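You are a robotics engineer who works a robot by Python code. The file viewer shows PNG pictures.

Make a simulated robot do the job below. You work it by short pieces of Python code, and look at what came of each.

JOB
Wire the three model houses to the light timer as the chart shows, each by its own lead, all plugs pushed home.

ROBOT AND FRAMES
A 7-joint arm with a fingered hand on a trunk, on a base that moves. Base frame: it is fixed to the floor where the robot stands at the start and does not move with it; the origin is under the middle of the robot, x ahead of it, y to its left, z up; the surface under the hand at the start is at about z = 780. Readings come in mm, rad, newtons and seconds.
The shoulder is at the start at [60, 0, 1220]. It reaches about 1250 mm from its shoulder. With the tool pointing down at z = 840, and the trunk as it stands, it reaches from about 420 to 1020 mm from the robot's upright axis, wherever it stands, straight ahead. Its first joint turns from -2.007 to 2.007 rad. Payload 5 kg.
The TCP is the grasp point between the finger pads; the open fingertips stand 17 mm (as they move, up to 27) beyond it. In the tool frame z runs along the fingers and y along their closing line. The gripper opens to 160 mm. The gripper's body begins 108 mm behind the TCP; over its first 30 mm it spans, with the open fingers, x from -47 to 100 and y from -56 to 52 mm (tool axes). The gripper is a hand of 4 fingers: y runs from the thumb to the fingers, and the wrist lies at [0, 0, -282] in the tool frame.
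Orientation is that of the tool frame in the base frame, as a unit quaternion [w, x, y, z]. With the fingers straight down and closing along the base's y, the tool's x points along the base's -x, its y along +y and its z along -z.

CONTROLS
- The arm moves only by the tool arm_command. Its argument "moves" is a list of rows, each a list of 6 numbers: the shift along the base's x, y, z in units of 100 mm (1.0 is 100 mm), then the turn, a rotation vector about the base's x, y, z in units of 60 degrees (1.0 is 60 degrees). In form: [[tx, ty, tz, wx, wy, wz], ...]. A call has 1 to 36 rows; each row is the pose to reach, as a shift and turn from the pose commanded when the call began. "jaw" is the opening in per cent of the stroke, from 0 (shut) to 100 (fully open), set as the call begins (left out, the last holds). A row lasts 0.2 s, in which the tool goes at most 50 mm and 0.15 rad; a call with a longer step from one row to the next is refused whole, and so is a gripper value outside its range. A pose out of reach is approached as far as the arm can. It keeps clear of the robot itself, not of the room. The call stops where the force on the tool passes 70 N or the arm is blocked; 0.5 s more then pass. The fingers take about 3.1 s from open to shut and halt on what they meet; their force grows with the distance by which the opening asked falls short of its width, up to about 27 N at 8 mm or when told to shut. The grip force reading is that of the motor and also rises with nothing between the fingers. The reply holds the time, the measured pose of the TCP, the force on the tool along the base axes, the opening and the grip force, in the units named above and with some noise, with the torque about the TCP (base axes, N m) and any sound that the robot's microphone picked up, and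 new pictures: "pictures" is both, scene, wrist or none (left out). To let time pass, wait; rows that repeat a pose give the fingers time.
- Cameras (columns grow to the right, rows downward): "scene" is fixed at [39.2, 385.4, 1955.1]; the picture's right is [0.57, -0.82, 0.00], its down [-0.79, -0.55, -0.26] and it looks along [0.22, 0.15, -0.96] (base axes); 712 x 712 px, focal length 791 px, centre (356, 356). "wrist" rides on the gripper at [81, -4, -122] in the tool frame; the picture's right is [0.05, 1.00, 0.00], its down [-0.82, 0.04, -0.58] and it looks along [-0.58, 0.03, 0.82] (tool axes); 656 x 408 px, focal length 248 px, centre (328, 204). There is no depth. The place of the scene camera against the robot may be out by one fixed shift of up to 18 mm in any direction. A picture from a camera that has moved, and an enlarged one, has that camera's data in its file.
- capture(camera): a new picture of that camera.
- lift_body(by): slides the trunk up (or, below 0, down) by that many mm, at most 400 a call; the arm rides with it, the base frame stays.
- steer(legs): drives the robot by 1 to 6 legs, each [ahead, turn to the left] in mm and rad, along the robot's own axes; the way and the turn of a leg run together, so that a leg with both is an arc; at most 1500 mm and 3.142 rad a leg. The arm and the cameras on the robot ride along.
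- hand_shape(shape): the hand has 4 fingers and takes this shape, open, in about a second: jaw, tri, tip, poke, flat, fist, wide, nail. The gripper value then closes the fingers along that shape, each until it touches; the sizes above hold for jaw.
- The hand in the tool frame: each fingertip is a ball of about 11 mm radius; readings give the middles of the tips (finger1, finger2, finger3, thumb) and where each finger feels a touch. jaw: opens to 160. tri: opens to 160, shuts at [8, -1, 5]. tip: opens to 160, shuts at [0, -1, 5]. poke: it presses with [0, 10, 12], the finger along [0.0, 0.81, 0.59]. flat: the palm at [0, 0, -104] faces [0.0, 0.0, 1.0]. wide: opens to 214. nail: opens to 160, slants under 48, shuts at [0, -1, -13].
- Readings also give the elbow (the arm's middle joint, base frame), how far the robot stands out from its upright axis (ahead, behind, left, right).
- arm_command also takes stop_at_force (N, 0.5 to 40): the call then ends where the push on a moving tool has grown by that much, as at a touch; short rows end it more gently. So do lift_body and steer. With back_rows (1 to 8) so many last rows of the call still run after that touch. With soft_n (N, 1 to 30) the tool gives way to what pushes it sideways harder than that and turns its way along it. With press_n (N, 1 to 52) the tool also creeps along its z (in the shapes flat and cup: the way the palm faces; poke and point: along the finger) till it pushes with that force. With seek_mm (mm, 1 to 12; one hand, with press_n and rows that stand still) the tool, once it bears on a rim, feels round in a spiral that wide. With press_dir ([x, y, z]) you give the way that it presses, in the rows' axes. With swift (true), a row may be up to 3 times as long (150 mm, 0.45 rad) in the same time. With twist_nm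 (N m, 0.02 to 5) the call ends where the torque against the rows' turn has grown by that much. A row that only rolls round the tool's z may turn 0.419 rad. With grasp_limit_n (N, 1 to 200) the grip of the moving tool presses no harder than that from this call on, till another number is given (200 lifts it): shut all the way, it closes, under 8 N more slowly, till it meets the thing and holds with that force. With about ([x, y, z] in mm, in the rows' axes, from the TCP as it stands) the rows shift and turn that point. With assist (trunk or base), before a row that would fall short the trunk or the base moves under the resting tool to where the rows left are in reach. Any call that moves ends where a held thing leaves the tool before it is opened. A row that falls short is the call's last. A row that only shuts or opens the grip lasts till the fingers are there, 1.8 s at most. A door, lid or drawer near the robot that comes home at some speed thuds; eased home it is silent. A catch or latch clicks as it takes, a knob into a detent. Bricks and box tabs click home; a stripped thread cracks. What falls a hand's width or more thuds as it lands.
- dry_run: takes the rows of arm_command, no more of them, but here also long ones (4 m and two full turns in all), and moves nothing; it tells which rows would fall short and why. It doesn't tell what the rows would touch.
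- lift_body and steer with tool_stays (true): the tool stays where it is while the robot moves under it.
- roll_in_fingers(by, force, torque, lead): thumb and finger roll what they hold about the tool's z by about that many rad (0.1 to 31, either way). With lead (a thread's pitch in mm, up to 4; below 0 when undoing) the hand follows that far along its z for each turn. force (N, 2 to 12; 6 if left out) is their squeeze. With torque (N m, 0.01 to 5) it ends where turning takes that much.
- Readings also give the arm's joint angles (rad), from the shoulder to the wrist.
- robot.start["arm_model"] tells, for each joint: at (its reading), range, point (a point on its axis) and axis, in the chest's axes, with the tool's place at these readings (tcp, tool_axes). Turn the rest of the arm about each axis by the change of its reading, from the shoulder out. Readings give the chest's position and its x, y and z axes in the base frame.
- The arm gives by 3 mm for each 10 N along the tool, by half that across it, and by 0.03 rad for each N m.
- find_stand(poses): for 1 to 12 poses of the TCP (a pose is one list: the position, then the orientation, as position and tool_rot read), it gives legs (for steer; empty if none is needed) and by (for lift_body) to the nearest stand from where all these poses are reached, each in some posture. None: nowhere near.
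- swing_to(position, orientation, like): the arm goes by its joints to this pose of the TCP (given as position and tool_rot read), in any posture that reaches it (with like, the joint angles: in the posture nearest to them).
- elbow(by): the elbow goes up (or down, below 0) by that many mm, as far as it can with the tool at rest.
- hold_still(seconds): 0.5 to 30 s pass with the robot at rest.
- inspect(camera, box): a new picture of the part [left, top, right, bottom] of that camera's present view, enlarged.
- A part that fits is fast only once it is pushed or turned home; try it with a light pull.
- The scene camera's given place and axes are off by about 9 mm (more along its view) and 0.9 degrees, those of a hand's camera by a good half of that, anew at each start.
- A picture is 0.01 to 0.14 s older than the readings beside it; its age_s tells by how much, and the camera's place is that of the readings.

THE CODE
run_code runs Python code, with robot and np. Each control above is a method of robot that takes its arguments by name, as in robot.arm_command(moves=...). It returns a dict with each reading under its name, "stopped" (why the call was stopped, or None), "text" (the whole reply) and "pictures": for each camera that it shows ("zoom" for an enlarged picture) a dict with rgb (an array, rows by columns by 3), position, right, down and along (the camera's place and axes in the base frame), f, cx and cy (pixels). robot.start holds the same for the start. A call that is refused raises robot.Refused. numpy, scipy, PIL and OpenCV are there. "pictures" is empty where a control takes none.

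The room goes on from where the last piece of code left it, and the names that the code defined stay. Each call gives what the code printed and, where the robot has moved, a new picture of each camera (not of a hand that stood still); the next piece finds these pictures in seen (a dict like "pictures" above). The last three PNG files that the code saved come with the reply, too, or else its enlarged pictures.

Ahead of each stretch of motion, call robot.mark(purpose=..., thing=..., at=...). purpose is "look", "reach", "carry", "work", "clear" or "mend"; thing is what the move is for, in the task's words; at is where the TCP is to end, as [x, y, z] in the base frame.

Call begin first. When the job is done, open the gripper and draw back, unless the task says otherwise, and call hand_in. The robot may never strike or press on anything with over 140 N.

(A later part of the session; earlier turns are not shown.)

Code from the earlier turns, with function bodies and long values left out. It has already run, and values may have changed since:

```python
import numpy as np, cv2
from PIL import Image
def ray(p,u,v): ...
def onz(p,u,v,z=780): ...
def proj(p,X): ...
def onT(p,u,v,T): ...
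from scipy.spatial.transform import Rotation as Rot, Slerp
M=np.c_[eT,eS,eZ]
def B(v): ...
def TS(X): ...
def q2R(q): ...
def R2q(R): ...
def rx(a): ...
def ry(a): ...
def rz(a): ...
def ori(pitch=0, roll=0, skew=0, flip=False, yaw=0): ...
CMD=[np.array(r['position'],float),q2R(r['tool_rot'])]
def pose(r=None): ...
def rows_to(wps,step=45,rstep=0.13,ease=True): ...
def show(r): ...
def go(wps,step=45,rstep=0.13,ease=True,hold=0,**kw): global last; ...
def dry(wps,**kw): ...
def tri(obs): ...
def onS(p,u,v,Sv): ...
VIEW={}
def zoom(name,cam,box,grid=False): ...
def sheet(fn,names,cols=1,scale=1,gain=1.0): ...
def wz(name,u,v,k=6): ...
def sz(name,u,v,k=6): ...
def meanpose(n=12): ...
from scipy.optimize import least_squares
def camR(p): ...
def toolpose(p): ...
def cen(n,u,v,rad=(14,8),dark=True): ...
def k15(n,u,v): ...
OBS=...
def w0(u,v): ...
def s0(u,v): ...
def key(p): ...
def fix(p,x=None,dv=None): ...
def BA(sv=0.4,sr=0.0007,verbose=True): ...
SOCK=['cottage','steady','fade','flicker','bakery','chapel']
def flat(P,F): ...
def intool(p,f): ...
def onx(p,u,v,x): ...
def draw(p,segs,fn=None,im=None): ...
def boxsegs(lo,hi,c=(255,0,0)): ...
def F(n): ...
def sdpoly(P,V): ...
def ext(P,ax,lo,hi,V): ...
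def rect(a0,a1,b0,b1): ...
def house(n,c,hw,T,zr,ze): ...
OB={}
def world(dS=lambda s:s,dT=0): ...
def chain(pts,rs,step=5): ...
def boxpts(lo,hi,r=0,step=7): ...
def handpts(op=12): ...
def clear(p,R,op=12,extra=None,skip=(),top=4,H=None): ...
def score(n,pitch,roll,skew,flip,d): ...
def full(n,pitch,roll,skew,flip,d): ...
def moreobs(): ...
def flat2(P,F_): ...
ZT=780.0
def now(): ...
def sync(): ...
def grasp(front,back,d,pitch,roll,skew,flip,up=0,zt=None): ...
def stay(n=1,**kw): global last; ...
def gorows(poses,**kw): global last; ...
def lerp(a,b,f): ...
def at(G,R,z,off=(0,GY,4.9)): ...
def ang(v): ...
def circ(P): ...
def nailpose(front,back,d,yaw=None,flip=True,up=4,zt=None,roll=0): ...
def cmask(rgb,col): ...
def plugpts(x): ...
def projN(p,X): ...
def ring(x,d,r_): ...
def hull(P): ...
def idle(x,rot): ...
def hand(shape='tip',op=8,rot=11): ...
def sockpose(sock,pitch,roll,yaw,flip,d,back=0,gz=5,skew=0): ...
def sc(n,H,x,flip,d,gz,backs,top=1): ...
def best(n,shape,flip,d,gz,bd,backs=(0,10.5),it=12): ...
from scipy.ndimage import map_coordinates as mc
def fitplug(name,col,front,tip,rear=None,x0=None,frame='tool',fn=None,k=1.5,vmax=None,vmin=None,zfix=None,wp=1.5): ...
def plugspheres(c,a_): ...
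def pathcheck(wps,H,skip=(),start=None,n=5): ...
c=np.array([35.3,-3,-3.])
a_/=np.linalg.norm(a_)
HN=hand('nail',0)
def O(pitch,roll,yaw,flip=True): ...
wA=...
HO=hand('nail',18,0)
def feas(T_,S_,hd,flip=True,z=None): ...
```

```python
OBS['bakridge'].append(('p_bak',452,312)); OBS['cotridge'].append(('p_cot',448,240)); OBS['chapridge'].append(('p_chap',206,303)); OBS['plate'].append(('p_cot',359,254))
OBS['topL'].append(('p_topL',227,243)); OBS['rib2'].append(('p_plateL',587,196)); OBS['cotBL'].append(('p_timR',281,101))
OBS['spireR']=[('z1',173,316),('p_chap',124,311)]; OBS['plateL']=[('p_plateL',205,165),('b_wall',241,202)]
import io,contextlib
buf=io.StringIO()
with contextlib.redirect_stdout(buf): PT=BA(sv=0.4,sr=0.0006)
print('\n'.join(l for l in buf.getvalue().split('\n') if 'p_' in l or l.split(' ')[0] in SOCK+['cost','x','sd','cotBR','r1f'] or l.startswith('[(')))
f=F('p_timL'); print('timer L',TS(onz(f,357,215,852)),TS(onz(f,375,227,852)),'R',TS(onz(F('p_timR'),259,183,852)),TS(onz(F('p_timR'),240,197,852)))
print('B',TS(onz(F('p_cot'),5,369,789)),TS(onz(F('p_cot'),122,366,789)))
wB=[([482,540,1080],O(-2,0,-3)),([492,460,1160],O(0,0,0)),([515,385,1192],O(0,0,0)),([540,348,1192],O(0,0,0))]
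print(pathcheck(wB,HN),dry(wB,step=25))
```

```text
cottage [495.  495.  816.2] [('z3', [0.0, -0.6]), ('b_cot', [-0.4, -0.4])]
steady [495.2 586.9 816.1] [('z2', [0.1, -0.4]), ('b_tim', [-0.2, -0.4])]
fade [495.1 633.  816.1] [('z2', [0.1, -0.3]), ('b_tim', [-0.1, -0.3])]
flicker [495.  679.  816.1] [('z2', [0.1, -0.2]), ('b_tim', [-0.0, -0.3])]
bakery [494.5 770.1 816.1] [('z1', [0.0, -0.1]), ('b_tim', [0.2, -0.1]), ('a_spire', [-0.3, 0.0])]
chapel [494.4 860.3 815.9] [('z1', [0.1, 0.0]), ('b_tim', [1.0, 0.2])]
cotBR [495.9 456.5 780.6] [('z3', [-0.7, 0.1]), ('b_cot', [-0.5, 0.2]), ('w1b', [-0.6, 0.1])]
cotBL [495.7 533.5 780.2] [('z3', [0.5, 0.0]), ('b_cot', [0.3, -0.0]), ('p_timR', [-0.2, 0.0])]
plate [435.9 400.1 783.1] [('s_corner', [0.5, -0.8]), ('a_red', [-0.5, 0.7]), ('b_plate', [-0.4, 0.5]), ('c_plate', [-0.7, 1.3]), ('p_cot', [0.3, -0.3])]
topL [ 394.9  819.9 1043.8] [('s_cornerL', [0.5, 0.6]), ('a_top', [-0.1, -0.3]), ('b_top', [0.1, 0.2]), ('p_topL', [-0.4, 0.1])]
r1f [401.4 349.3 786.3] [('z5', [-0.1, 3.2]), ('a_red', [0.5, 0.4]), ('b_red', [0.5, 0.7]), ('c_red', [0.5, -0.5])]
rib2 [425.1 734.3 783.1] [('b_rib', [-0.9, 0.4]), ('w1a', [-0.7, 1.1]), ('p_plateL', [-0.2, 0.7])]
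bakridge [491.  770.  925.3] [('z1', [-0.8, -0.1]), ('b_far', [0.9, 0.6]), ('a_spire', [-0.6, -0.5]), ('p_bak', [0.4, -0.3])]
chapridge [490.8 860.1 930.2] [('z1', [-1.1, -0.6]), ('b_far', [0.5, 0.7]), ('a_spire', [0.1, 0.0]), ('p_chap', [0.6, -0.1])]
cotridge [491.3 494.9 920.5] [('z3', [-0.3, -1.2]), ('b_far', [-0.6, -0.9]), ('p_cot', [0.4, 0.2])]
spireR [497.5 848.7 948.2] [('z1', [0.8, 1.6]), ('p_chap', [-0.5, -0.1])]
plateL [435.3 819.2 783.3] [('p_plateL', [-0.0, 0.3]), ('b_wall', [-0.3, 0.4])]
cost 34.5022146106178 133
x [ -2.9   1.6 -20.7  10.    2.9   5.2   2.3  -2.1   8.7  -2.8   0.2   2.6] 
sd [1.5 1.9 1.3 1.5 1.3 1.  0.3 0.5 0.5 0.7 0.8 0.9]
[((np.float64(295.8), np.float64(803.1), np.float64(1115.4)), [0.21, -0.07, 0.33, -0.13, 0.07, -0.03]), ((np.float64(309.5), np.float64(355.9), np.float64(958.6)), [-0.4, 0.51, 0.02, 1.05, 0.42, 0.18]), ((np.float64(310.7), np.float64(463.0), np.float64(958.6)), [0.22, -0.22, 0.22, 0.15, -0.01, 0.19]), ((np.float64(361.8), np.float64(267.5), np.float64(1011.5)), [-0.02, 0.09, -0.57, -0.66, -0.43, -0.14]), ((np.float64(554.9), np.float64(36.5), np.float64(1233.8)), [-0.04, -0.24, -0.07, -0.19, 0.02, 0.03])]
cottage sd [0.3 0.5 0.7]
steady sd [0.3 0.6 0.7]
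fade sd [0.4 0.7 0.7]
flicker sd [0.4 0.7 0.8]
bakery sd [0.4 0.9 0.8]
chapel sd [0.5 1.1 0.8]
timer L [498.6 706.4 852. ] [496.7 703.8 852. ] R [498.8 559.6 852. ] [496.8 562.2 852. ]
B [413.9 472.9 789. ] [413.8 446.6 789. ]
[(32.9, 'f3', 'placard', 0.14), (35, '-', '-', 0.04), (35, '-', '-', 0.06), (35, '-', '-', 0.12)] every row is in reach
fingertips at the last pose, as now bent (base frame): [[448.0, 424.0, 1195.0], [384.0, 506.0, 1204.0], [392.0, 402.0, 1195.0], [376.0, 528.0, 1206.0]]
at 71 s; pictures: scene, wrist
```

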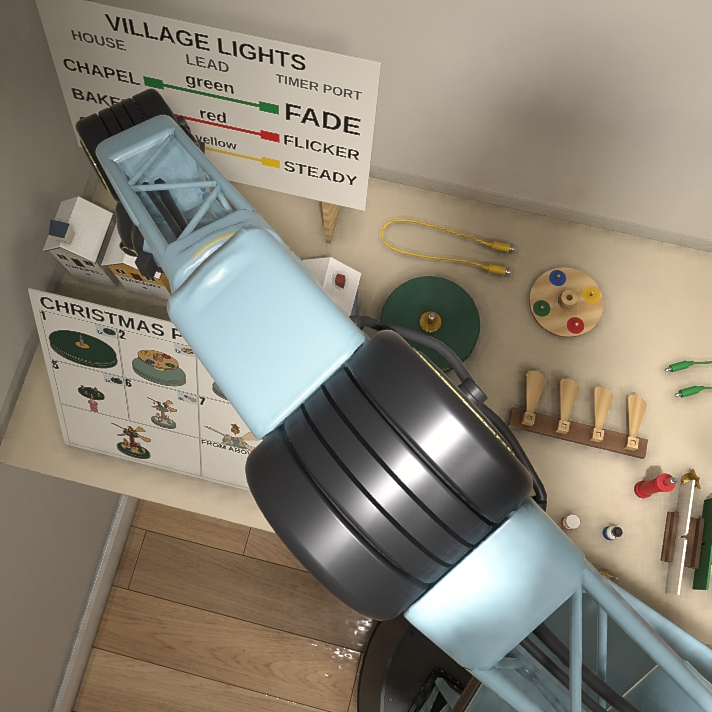

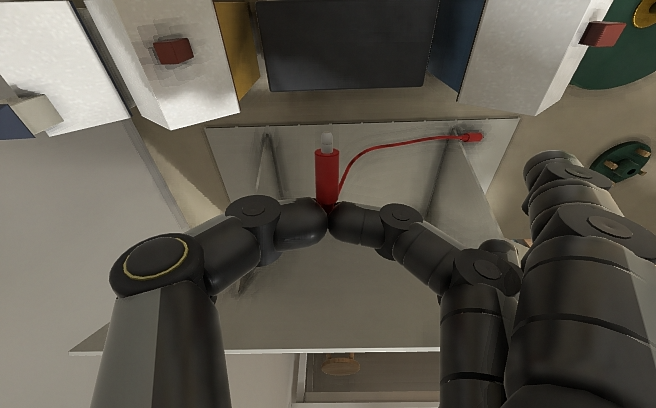

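```python
wz('p_rib',450,140); sheet('s1.png',['p_rib'],scale=1.5,gain=1.4)
```

```text
at 71 s; pictures: s1.png
```

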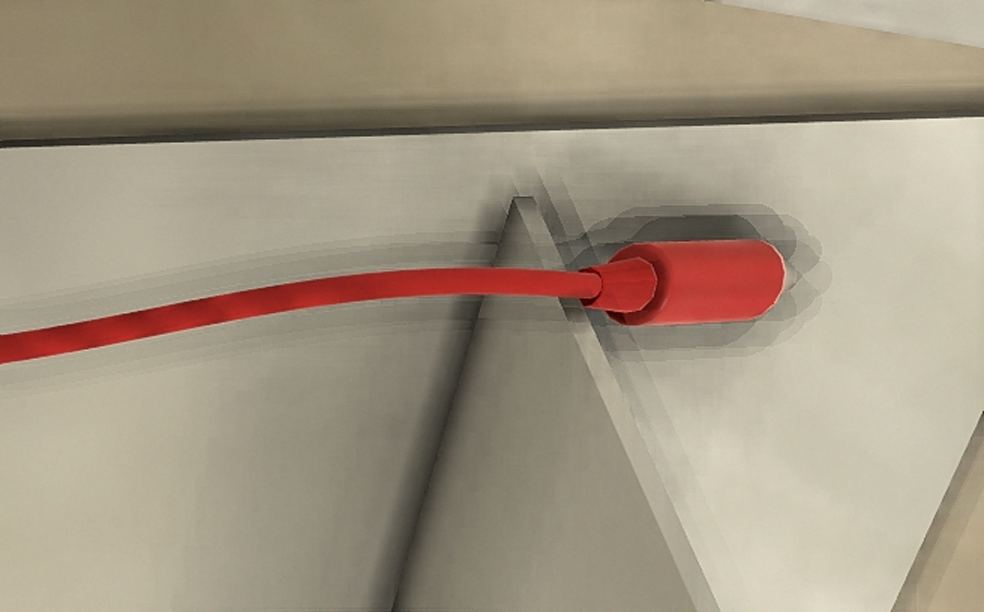

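```python
p,R=sync()
robot.mark(purpose='carry',thing='loose plug of the red lead onto the green base',at=B([540,348,1192]).round().tolist())
def smooth(wps,n):
    cur=(TS(CMD[0]),M.T@CMD[1]); pts=[cur]+[(np.array(p,float),R) for p,R in wps]
    L=np.r_[0,np.cumsum([np.linalg.norm(b[0]-a[0])+200*Rot.from_matrix(b[1]@a[1].T).magnitude()+1e-6 for a,b in zip(pts,pts[1:])])]; out=[]
    for t in np.linspace(0,1,n+1)[1:]:
        s=(t-np.sin(2*np.pi*t)/(2*np.pi)*0.8)*L[-1]; i=min(max(np.searchsorted(L,s-1e-9)-1,0),len(pts)-2); out.append(lerp(pts[i],pts[i+1],min(1,(s-L[i])/(L[i+1]-L[i]))))
    return out
r=gorows(smooth(wB,24)); print(now()[0])
wz('q_B',330,110,4); sheet('s1.png',['q_B'],scale=1.5,gain=1.3)
```

```text
true-cmd [-3.9 -0.7 -0.4] [-0.04, -0.05, 0.33]
t 75.7 TS [ 542.4  346.9 1192.6] F [-1.  -0.7 -0.1] tq [-0.01, 0.01, 0.0] open 0.0 ff 4.0 stop None
    {'fingertips': [[29.7, 105.4, -0.5], [0.3, 8.1, -11.7], [-29.5, 104.1, -1.1], [0.1, -13.1, -14.0]], 'touch': [None, [1.6, -0.8, -4.3], None, [3.8, -3.8, -5.9]], 'joint angles': [-1.349, 0.344, -0.421, 1.806, 0.162, 1.033, 2.08], 'elbow': [121.7, 192.6, 1677.0], "joints allow a turn about the tool's z of": [0.873, -5.411]}
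[ 544.   348.8 1193.9]
at 76 s; pictures: scene, wrist, s1.png
```

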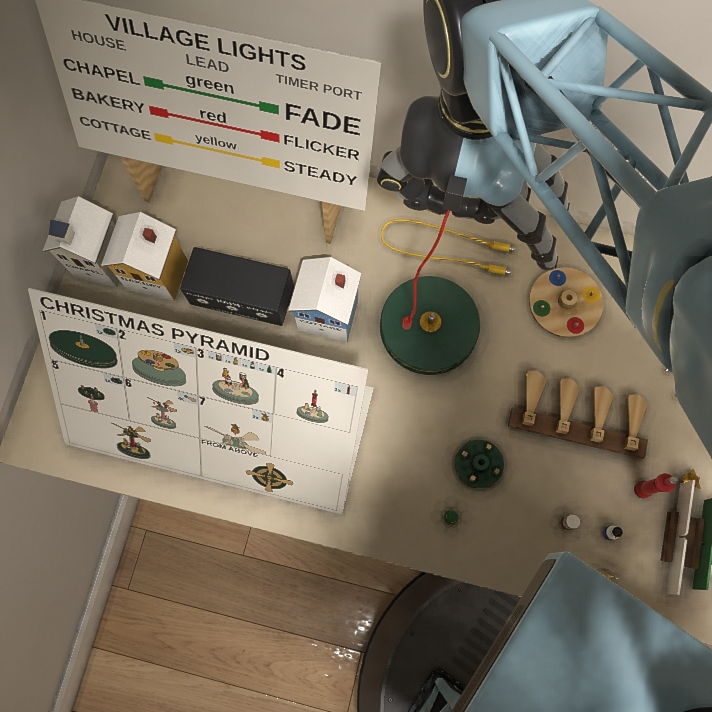

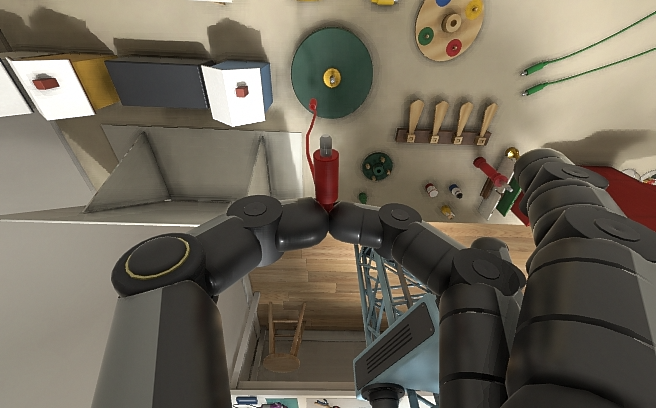

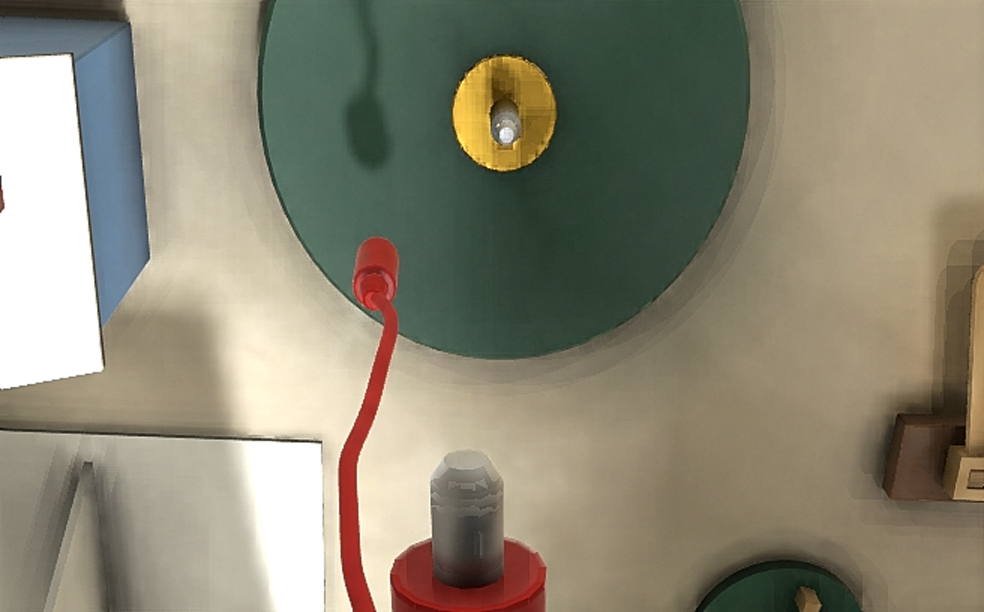

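```python
wz('q_A',329,171,4.6); sz('q_sB',415,300); wz('q_B2',315,105,6)
sheet('s1.png',['q_A','q_B2'],scale=1.5,gain=1.3); sheet('s2.png',['q_sB'],gain=1.3)
```

```text
at 78 s; pictures: s1.png, s2.png
```

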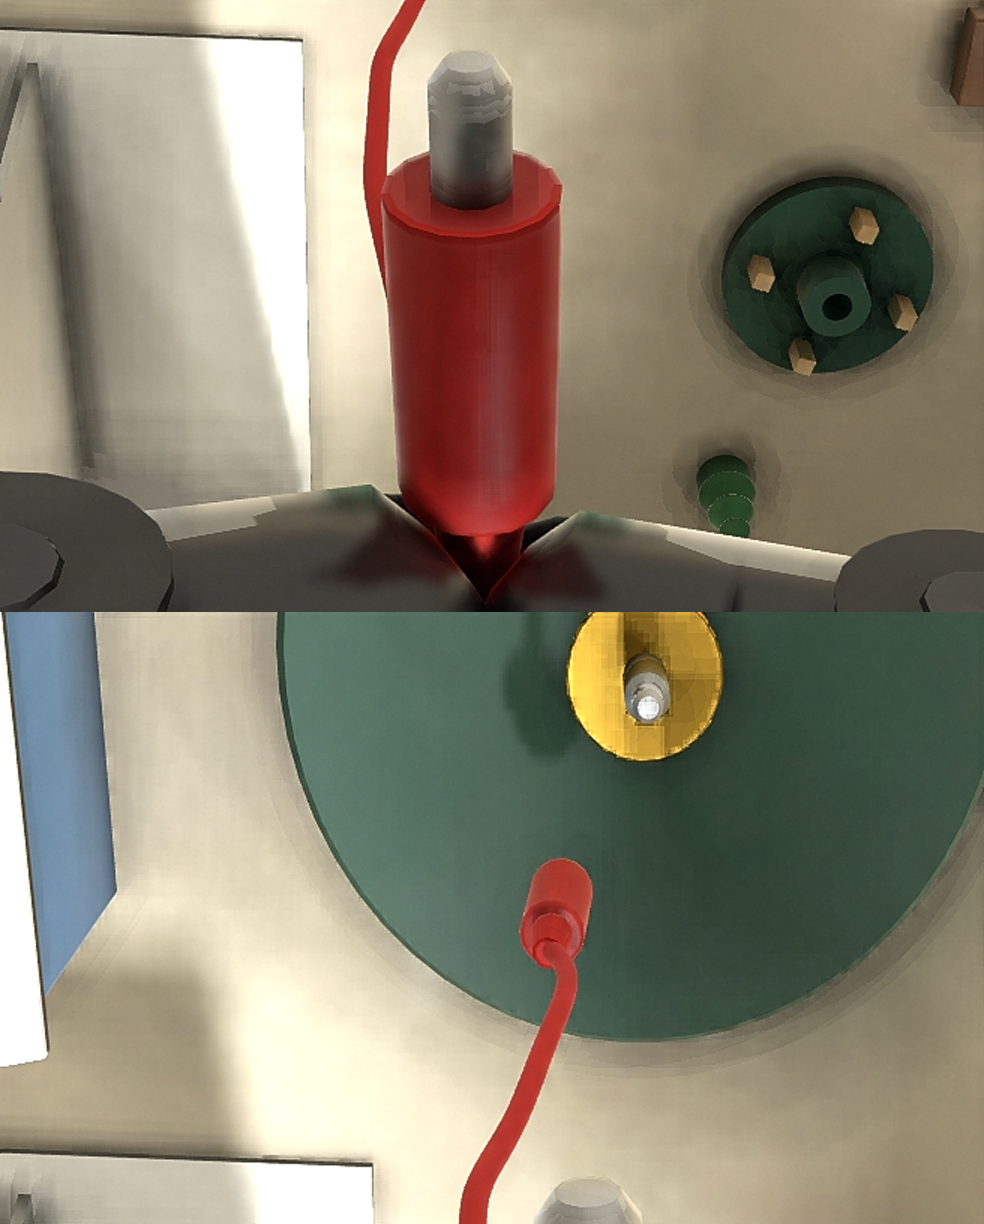

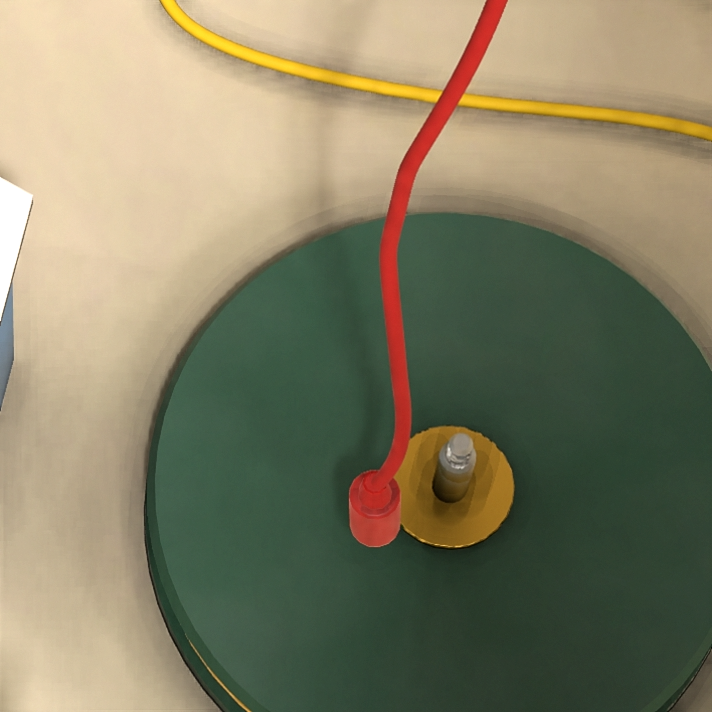

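```python
print('B',TS(tri([(F('q_B2'),553/1.5,318/1.5),(F('q_sB'),375,493)])[0]))
p,R=sync()
w=[([542,330,1175],O(0,0,0)),([542,328,1151],O(0,0,0)),([536,362,1125],O(0,0,0)),([526,400,1092],O(0,0,0))]
r=gorows(smooth(w,17)); print(now()[0])
```

```text
B [519.3 357.8 878.7]
true-cmd [4.  0.9 1.8] [-0.28, 0.36, -0.31]
t 81.8 TS [ 524.8  397.7 1090.9] F [-0.1 -0.6  0. ] tq [-0.02, 0.03, 0.0] open 0.0 ff 4.4 stop None
    {'fingertips': [[29.7, 105.4, -0.5], [0.3, 8.1, -11.7], [-29.5, 104.1, -1.1], [0.1, -13.1, -14.0]], 'touch': [None, [2.2, -0.5, -5.0], None, [4.1, -4.5, -5.1]], 'joint angles': [-1.4, 0.48, -0.391, 1.857, 0.241, 0.843, 2.093], 'elbow': [123.1, 259.7, 1643.8], "joints allow a turn about the tool's z of": [1.222, -6.109]}
[ 524.1  400.2 1091. ]
at 82 s; pictures: scene, wrist
```

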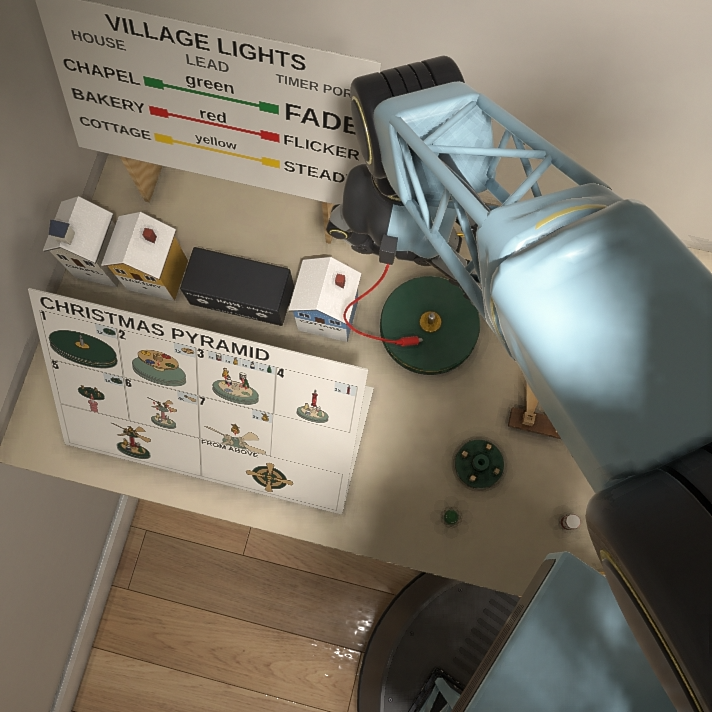

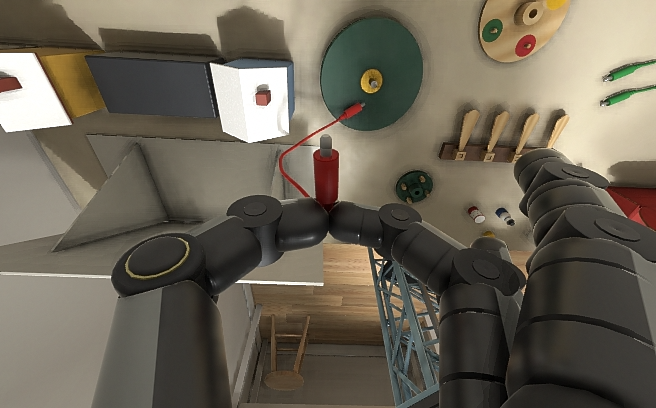

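```python
wz('r_B',350,112); sz('r_sB',395,335); sheet('s1.png',['r_B'],scale=1.5,gain=1.3)
print(TS(onz(F('S'),417,341,811)),TS(onz(F('S'),401,342,811)),TS(onz(F('S'),394,343,811)))
p,R=sync()
w=[([495,455,1062],O(0,0,0)),([472,525,1015],O(-1,0,-2)),([472,600,968],O(-3,0,-4))]
print(pathcheck(w,HN))
robot.mark(purpose='carry',thing='first plug of the red lead to the FLICKER port',at=B([460,683,812]).round().tolist())
r=gorows(smooth(w,14)); print(now()[0])
```

```text
[513.5 353.6 811. ] [506.3 376.3 811. ] [502.3 385.9 811. ]
true-cmd [-1.9  0.2 -1. ] [0.36, -0.34, 0.33]
[(35, '-', '-', 0.07), (30.7, 'f3', 'placard', 1.0), (30.7, 'f3', 'placard', 0.05)]
t 85.0 TS [471.4 597.1 967.4] F [ 0.6 -0.   0.2] tq [0.02, -0.02, -0.02] open 0.0 ff 3.8 stop None
    {'fingertips': [[29.6, 104.3, -1.4], [0.3, 8.1, -11.7], [-29.5, 104.1, -1.1], [0.1, -13.1, -14.0]], 'touch': [None, [2.6, -0.4, -4.9], None, [3.6, -4.1, -5.5]], 'joint angles': [-1.522, 0.824, -0.298, 1.532, 0.351, 0.864, 2.358], 'elbow': [94.7, 390.8, 1527.4], "joints allow a turn about the tool's z of": [0.873, -6.283]}
[471.5 599.  968. ]
at 85 s; pictures: scene, wrist, s1.png
```

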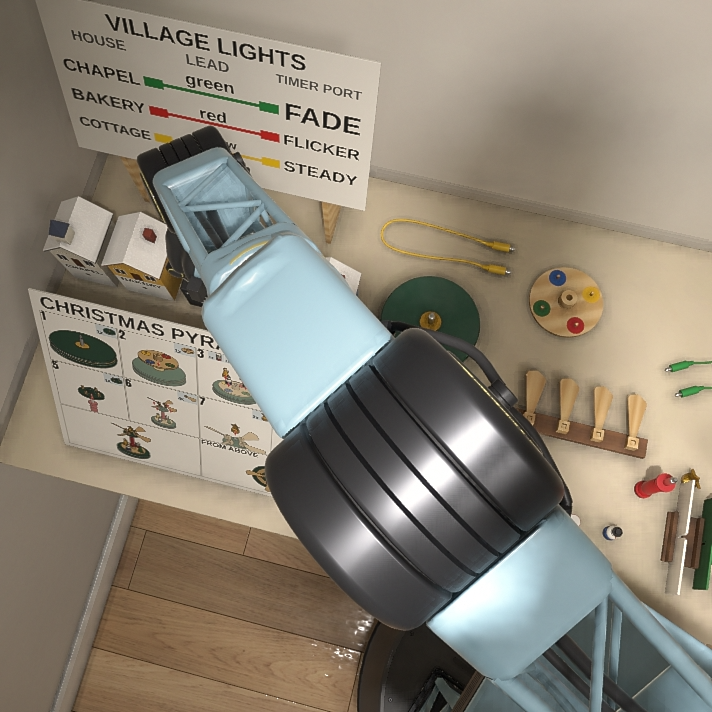

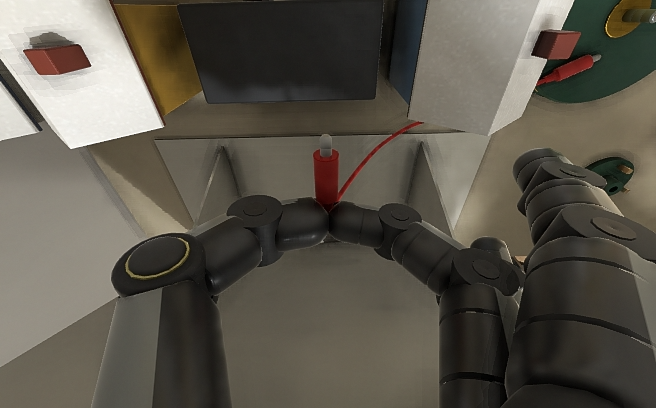

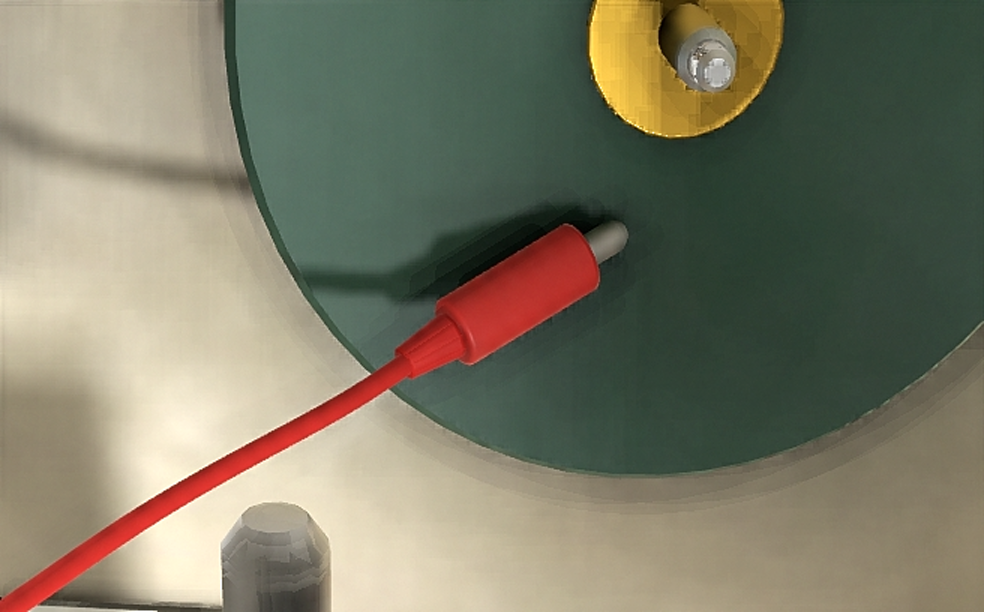

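```python
wz('t_A',329,171,4.6); wz('t_B',565,70,6); sheet('s1.png',['t_A'],scale=1.5,gain=1.3); sheet('s2.png',['t_B'],scale=1.5,gain=1.3)
def crop(name,box,k,fn,gain=1.3):
    im=np.clip(VIEW[name]['rgb']*gain,0,255).astype(np.uint8)[box[1]:box[3],box[0]:box[2]]
    Image.fromarray(cv2.resize(im,None,fx=k,fy=k,interpolation=cv2.INTER_CUBIC)).save(fn)
crop('n_plug2',(260,0,400,130),6,'s3.png')
```

```text
at 85 s; pictures: s1.png, s2.png, s3.png
```

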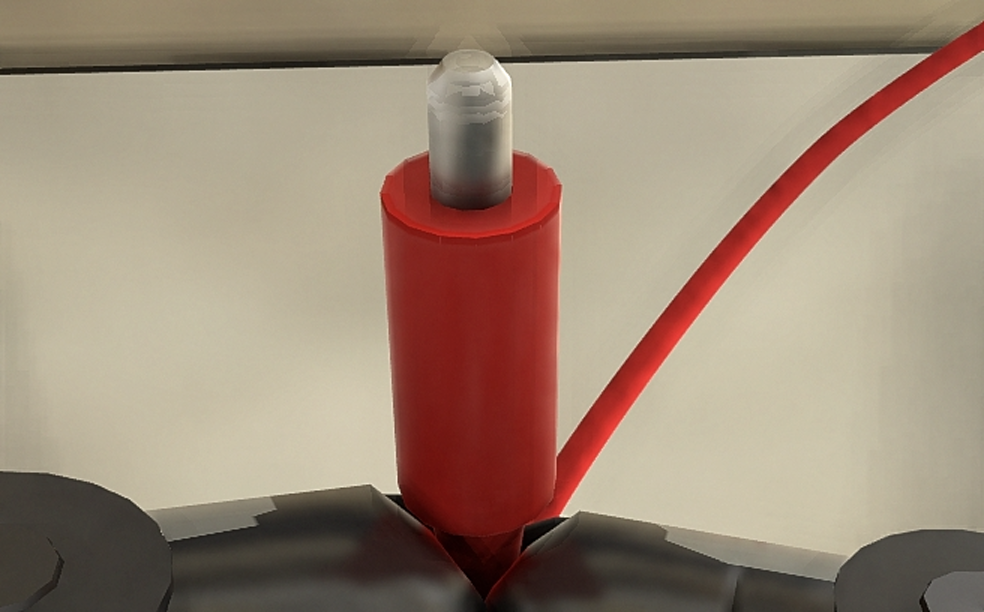

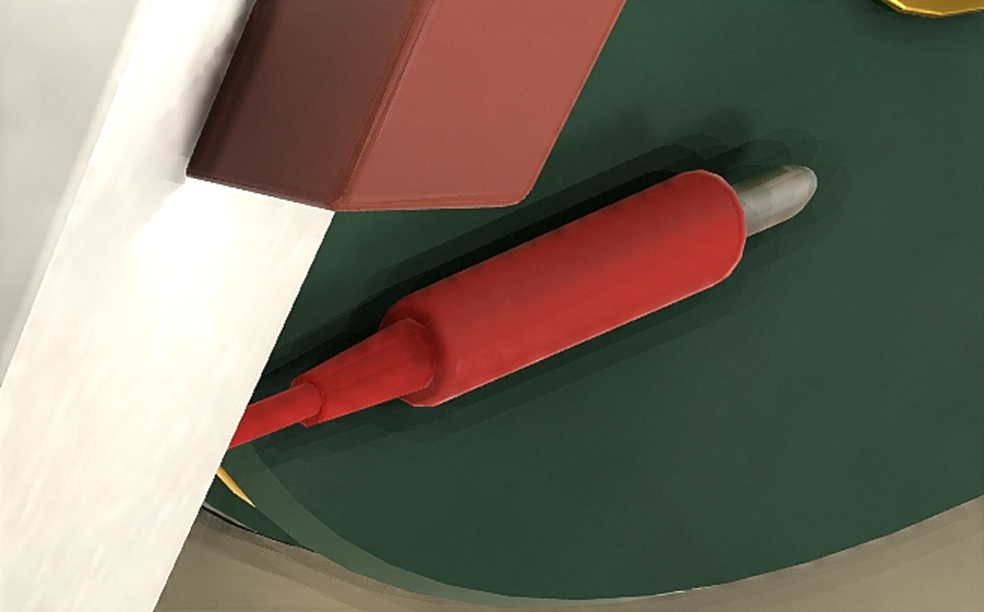

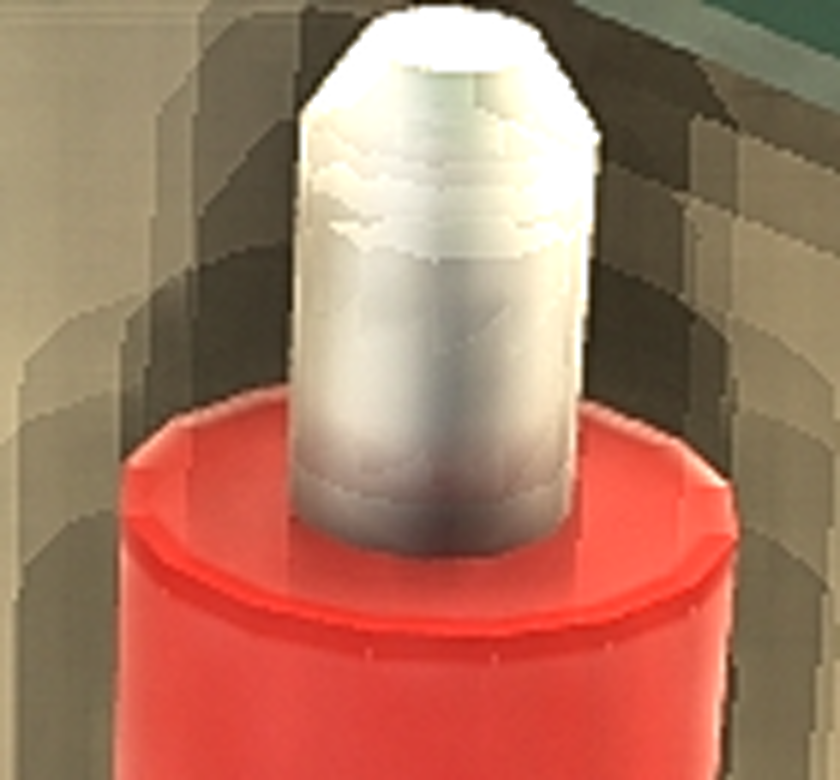

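```python
DIM=dict(RB=5.95,rf=5.35,cf=0.65,L=26.,cr=0.8,pin=9.,rp=2.75)
def edges(name,col,x,p,vmax=None,w=7):
    rgb=VIEW[name]['rgb']; val,thr=cmask(rgb,col); lum=cv2.GaussianBlur(rgb.astype(np.float32),(0,0),0.6).mean(2)
    Hh=sil(p,x,DIM); Hp=hull(projN(p,np.vstack([ring(x,0,3.1),ring(x,9,3.1)]))); Hr=hull(projN(p,np.vstack([ring(x,-24,6.2),ring(x,-36,4)])))
    ctr=Hh.mean(0); E=[]
    for a_,b_ in zip(Hh,np.roll(Hh,-1,0)):
        L=np.linalg.norm(b_-a_); n=np.array([b_[1]-a_[1],a_[0]-b_[0]])/max(L,1e-9); n*=np.sign(n@(a_-ctr))
        for t in np.arange(0,L,4):
            q=a_+(b_-a_)*t/max(L,1e-9)
            if sdpoly(q[None],Hp)[0]<3 or sdpoly(q[None],Hr)[0]<0 or not(w<q[0]<rgb.shape[1]-w and w<q[1]<rgb.shape[0]-w) or (vmax and q[1]>vmax): continue
            s=np.arange(-w,w+.1,.25); Q=q+np.outer(s,n); cc_=[Q[:,1]-.5,Q[:,0]-.5]; v=mc(val,cc_,order=1); lo=mc(lum,cc_,order=1)
            vi,vo=v[:6].mean(),v[-6:].mean()
            if vi<thr or vo>thr or vi-vo<0.08 or lo[-6:].mean()<25: continue
            i=np.argmax(v<(vi+vo)/2); g=np.abs(np.gradient(lo)); j=np.arange(max(0,i-4),min(len(s),i+10)); jj=j[np.argmax(g[j])]
            E.append(Q[jj] if g[jj]>0.8 else Q[min(i+2,len(s)-1)])
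    return np.array(E)
def sil(p,x,D): return hull(projN(p,np.vstack([ring(x,0,D['rf']),ring(x,-D['cf'],D['RB']),ring(x,-D['L']+D['cr'],D['RB']),ring(x,-D['L'],D['RB']-D['cr'])])))
def kres(p,x,D,K,E):
    c,a_,_,_=plugpts(x); o=[]
    if 'base' in K: o.append(sdpoly(K['base'][None],hull(projN(p,ring(x,0,D['rp']))))[0]/0.8)
    if 'rim' in K: o.append(sdpoly(K['rim'][None],hull(projN(p,ring(x,0,D['rf']))))[0]/0.7)
    if 'tip' in K: o+=list((proj(p,c+D['pin']*a_)-K['tip'])/0.8)
    if 'rear' in K: o.append(sdpoly(K['rear'][None],sil(p,x,D))[0]/0.6)
    return np.r_[o,sdpoly(E,sil(p,x,D))/0.6*min(1,np.sqrt(30/max(1,len(E))))]
def camin(name,frame):
    f=F(name); return intool(f,f) if frame=='tool' else dict(f,position=TS(f['position']),right=TS(f['right']),down=TS(f['down']),along=TS(f['along']))
def nj(fn,hs): return lambda x:np.array([(fn(x+h)-fn(x-h))/(2*h.sum()) for h in np.diag(hs)]).T
def fitp(name,col,x0,frame='tool',k=1.5,fn=None,vmax=None,prior=None,**K):
    p=camin(name,frame); K={n:np.array(v,float)/k for n,v in K.items()}; x0=np.array(x0,float); x=x0.copy()
    def r0(x):
        c,a_,_,_=plugpts(x); o=[(x[2]-x0[2]),(x[4]-x0[4])*30,(x[0]-x0[0])*.05,(x[1]-x0[1])*.05,(x[3]-x0[3])]
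        up=p['position']-c; up-=a_*(up@a_); up/=np.linalg.norm(up)
        for n,d,r_ in(('base',0,2.75),('rim',0,5.35),('tip',9,0),('rear',-25.5,5.6)):
            if n in K: o+=list(proj(p,c+d*a_+r_*up)-K[n])
        return np.array(o)
    x=least_squares(r0,x).x
    for it in range(3):
        E=edges(name,col,x,p,vmax and vmax/k,12 if it==0 else 6); f=lambda x:kres(p,x,DIM,K,E) if prior is None else np.r_[kres(p,x,DIM,K,E),prior(x)]
        s=least_squares(f,x,jac=nj(f,[.05,.05,.05,.002,.002]),loss='soft_l1',x_scale=[1,1,1,.03,.03]); x=s.x
    c,a_,_,_=plugpts(x); sd=np.sqrt(np.diag(np.linalg.inv(s.jac.T@s.jac)))
    print(name,'front',c.round(2).tolist(),'yaw %.1f pitch %.1f'%tuple(np.degrees(x[3:])),'tip',(c+9*a_).round(2).tolist(),'d35',(c-35*a_).round(1).tolist(),'n',len(E),'cost %.1f'%s.cost,'k',s.fun[:len(K)+('tip' in K)],'sd',sd[:3].round(2).tolist(),np.degrees(sd[3:]))
    if fn:
        im=cv2.resize(np.clip(VIEW[name]['rgb']*1.3,0,255).astype(np.uint8),None,fx=k,fy=k,interpolation=cv2.INTER_CUBIC)
        for d,r_ in((0,5.35),(-25.5,5.6),(9,1.7),(0,2.75)): cv2.polylines(im,[np.round((projN(p,ring(x,d,r_))*k-.5)*8).astype(np.int32)],True,(0,255,255),1,cv2.LINE_AA,3)
        for q in E: cv2.circle(im,tuple(np.round(q*k-.5).astype(int)),1,(0,0,255),-1)
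        Image.fromarray(im).save(fn)
    FITS[name]=(p,x,K,E); return c,a_,x
FITS={}
pr=lambda x:[(x[2]-786.3)*10,x[4]*500]
fitp('n_plug2','red',[460,357,786.3,.17,0],'table',prior=pr,base=(499,139),rim=(500,155),tip=(504,9.5),rear=(481,437))
fitp('c_red','red',[409,310,786.3,.2,0],'table',prior=pr,base=(756,185),rim=(758,197),tip=(744,51),rear=(795,516))
fitp('n_plug','red',[460,357,786.3,.17,0],'table',prior=pr,base=(503,272),rim=(499,291),tip=(520,163),rear=(452,525))
fitp('j_red','red',[428,340,786.3,0,0],'table',prior=pr,base=(432,126),rim=(428,140),rear=(365,417))
ns=['n_plug2','c_red','n_plug','j_red']; ks=['RB','rf','L','pin','rp']
def allr(z):
    D=dict(DIM,**dict(zip(ks,z[:5]))); o=[]
    for i,n in enumerate(ns):
        p,x,K,E=FITS[n]; xx=np.r_[z[5+4*i:7+4*i],z[7+4*i],z[8+4*i],0]; o+=list(kres(p,xx,D,K,E))+[(xx[2]-786.3)/0.5]
    return np.array(o)
z0=np.r_[[DIM[k_] for k_ in ks],np.concatenate([FITS[n][1][:4] for n in ns])]
s=least_squares(allr,z0,jac=nj(allr,[.03]*5+[.05,.05,.05,.002]*4),loss='soft_l1'); print(dict(zip(ks,s.x[:5].round(2))),s.x[7::4],s.cost)
DIM.update(dict(zip(ks,s.x[:5])))
fitp('n_plug2','red',[460,357,786.3,.17,0],'table',base=(499,139),rim=(500,155),tip=(504,9.5),rear=(481,437))
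fitp('c_red','red',[409,310,786.3,.2,0],'table',base=(756,185),rim=(758,197),tip=(744,51),rear=(795,516))
fitp('o_plug','red',[35,-3,-4,0,0.05],base=(491,192),rim=(490,208),tip=(492,47),rear=(485,544))
c,a_,x=fitp('t_A','red',[35,-3,-6,0,-0.1],base=(471,210),rim=(471,234),tip=(469,62),rear=(478,536),fn='s1.png')
```

```text
n_plug2 front [460.76, 357.7, 786.23] yaw 9.6 pitch 0.0 tip [469.63, 359.21, 786.24] d35 [426.3, 351.8, 786.2] n 106 cost 19.5 k [ 2.3  3.6  0.  -2.9  1.3] sd [0.07, 0.03, 0.12] [0.1 0.1]
c_red front [409.8, 310.29, 786.49] yaw 11.7 pitch 0.0 tip [418.61, 312.11, 786.49] d35 [375.5, 303.2, 786.5] n 118 cost 22.4 k [ 2.8  4.4 -0.4 -1.1  4.1] sd [0.08, 0.03, 0.25] [0.1 0.1]
n_plug front [461.94, 357.57, 787.58] yaw 9.8 pitch 0.0 tip [470.81, 359.1, 787.58] d35 [427.5, 351.6, 787.6] n 93 cost 37.2 k [ 3.2  8.3  3.2 -3.   5. ] sd [0.16, 0.08, 0.35] [0.2 0.1]
j_red front [428.96, 339.77, 786.48] yaw -3.3 pitch -0.0 tip [437.95, 339.25, 786.48] d35 [394.0, 341.8, 786.5] n 107 cost 22.4 k [3.2 8.5 3.6] sd [0.08, 0.05, 0.23] [0.1 0.1]
{'RB': np.float64(5.98), 'rf': np.float64(5.97), 'L': np.float64(26.09), 'pin': np.float64(9.15), 'rp': np.float64(2.65)} [785.  786.3 787.4 786.3] 20.301193200446722
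n_plug2 front [459.8, 357.48, 784.59] yaw 9.6 pitch -0.8 tip [468.67, 358.98, 784.46] d35 [425.3, 351.6, 785.1] n 112 cost 4.5 k [ 0.7 -1.3 -0.1 -0.7 -0. ] sd [0.11, 0.04, 0.29] [0.1 0.5]
c_red front [409.46, 310.21, 786.17] yaw 11.7 pitch -0.2 tip [418.28, 312.03, 786.13] d35 [375.2, 303.1, 786.3] n 125 cost 4.3 k [ 0.5 -0.9 -0.2  0.1 -0. ] sd [0.1, 0.04, 0.34] [0.1 0.5]
o_plug front [34.36, -3.06, -1.39] yaw -1.9 pitch 5.1 tip [43.32, -3.36, -0.59] d35 [-0.5, -1.9, -4.5] n 127 cost 40.2 k [ 0.4  0.   1.  -0.6  4.1] sd [0.13, 0.03, 0.31] [0.1 0.5]
t_A front [35.69, -4.51, -6.26] yaw -3.5 pitch -5.5 tip [44.63, -5.07, -7.12] d35 [0.9, -2.4, -2.9] n 118 cost 12.0 k [ 0.5 -1.7 -0.9 -1.2  0.3] sd [0.1, 0.02, 0.26] [0.1 0.4]
at 85 s; pictures: s1.png
```

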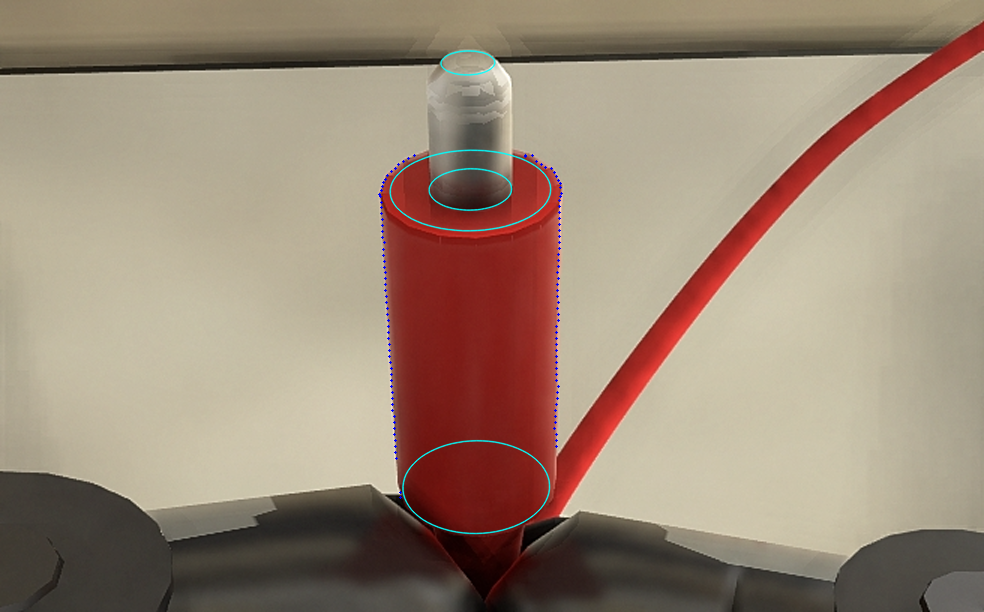

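```python
SK={n:np.array([PT[n][0]+.3,PT[n][1],816.1]) for n in SOCK}
world(dS=lambda s:s+2.2+(s-492.6)*0.009,dT=-0.3); moreobs()
OB['bsock']=(2,ZT,808,rect(433,451,-5,179)); OB['blades']=(2,ZT,818,rect(460,530,-15,186)); OB['wall']=(1,932,1200,rect(-500,900,0,2000))
OB['disc']=(2,ZT,805,[(549+75*np.cos(a_),341+75*np.sin(a_)) for a_ in np.linspace(0,2*np.pi,24,endpoint=False)])
OB['rib1']=(1,483,486,OB['rib1'][3]); OB['rib2']=(1,734,737,OB['rib2'][3]); OB['timer']=(0,495.3,563,rect(558,708,ZT,855))
c,a_,x=FITS['t_A'][1][:3],plugpts(FITS['t_A'][1])[1],FITS['t_A'][1]
def tipat(X,R,c,a_): return np.array(X,float)-R@(c+9.1*a_),R
HN=hand('nail',0,10); HN.update(plugspheres(c,a_))
Ri=O(-4.5,0,-6); print('axis',(Ri@a_).round(3).tolist())
hv=tipat(SK['flicker']+[-6,0,0],Ri,c,a_); print(hv[0])
H0=hand('nail',0,10); print('home',clear(*tipat(SK['flicker']+[9.1+1.7,0,0],Ri,c,a_),H=H0))
w=[([474,650,935],O(-4,0,-5)),([468,672,893],Ri),([449,678,868],Ri),(hv[0]+[0,0,25],Ri),hv]
print(pathcheck(w,HN))
```

```text
axis [0.999, -0.043, 0.017]
[443.9 678.7 812.5]
home [(-2.5, 'f1', 'timer'), (5.5, 'th', 'bakroof'), (8.2, 'th', 'bak'), (17.4, 'th', 'timer')]
[(26.1, 'f1', 'cotroof', 0.5), (14.5, 'f1', 'cotroof', 0.9), (6.7, 'blk', 'placard', 1.0), (3.7, 'plug', 'timer', 0.5), (6.1, 'plug', 'timer', 0.2)]
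at 85 s; pictures: none, as the robot has not moved
```

```python
p,R=sync()
w=[([474,650,935],O(-4,0,-5)),([468,672,893],Ri),([455,677,874],Ri)]
r=gorows(smooth(w,9)); p,R=sync()
wz('u_timL',300,75,4); wz('u_timR',520,75,4)
hv=tipat(SK['flicker']+[-8,0,0],Ri,c,a_)
w=[([446,678,867],Ri),(hv[0]+[0,0,36],Ri),hv]; print(pathcheck(w,HN))
```

```text
true-cmd [-0.5 -1.  -0. ] [0.04, -0.15, -0.22]
t 87.9 TS [453.5 675.9 874.6] F [ 0.4 -0.5  0. ] tq [0.03, -0.0, 0.01] open 0.0 ff 4.0 stop None
    {'fingertips': [[29.6, 104.3, -1.4], [0.3, 8.1, -11.7], [-29.5, 104.1, -1.1], [0.1, -13.1, -14.0]], 'touch': [None, [2.1, 0.4, -4.8], None, [3.5, -3.3, -6.2]], 'joint angles': [-1.541, 1.042, -0.262, 1.312, 0.396, 0.874, 2.445], 'elbow': [86.5, 451.2, 1439.1], "joints allow a turn about the tool's z of": [0.698, -6.283]}
true-cmd [-1.1  1.5  0.6] [0.07, -0.0, 0.07]
[(4.6, 'blk', 'placard', 1.0), (6.5, 'blk', 'placard', 0.33), (8.1, 'plug', 'timer', 0.14)]
at 88 s; pictures: scene, wrist, 242_zoom.png, 243_zoom.png
```

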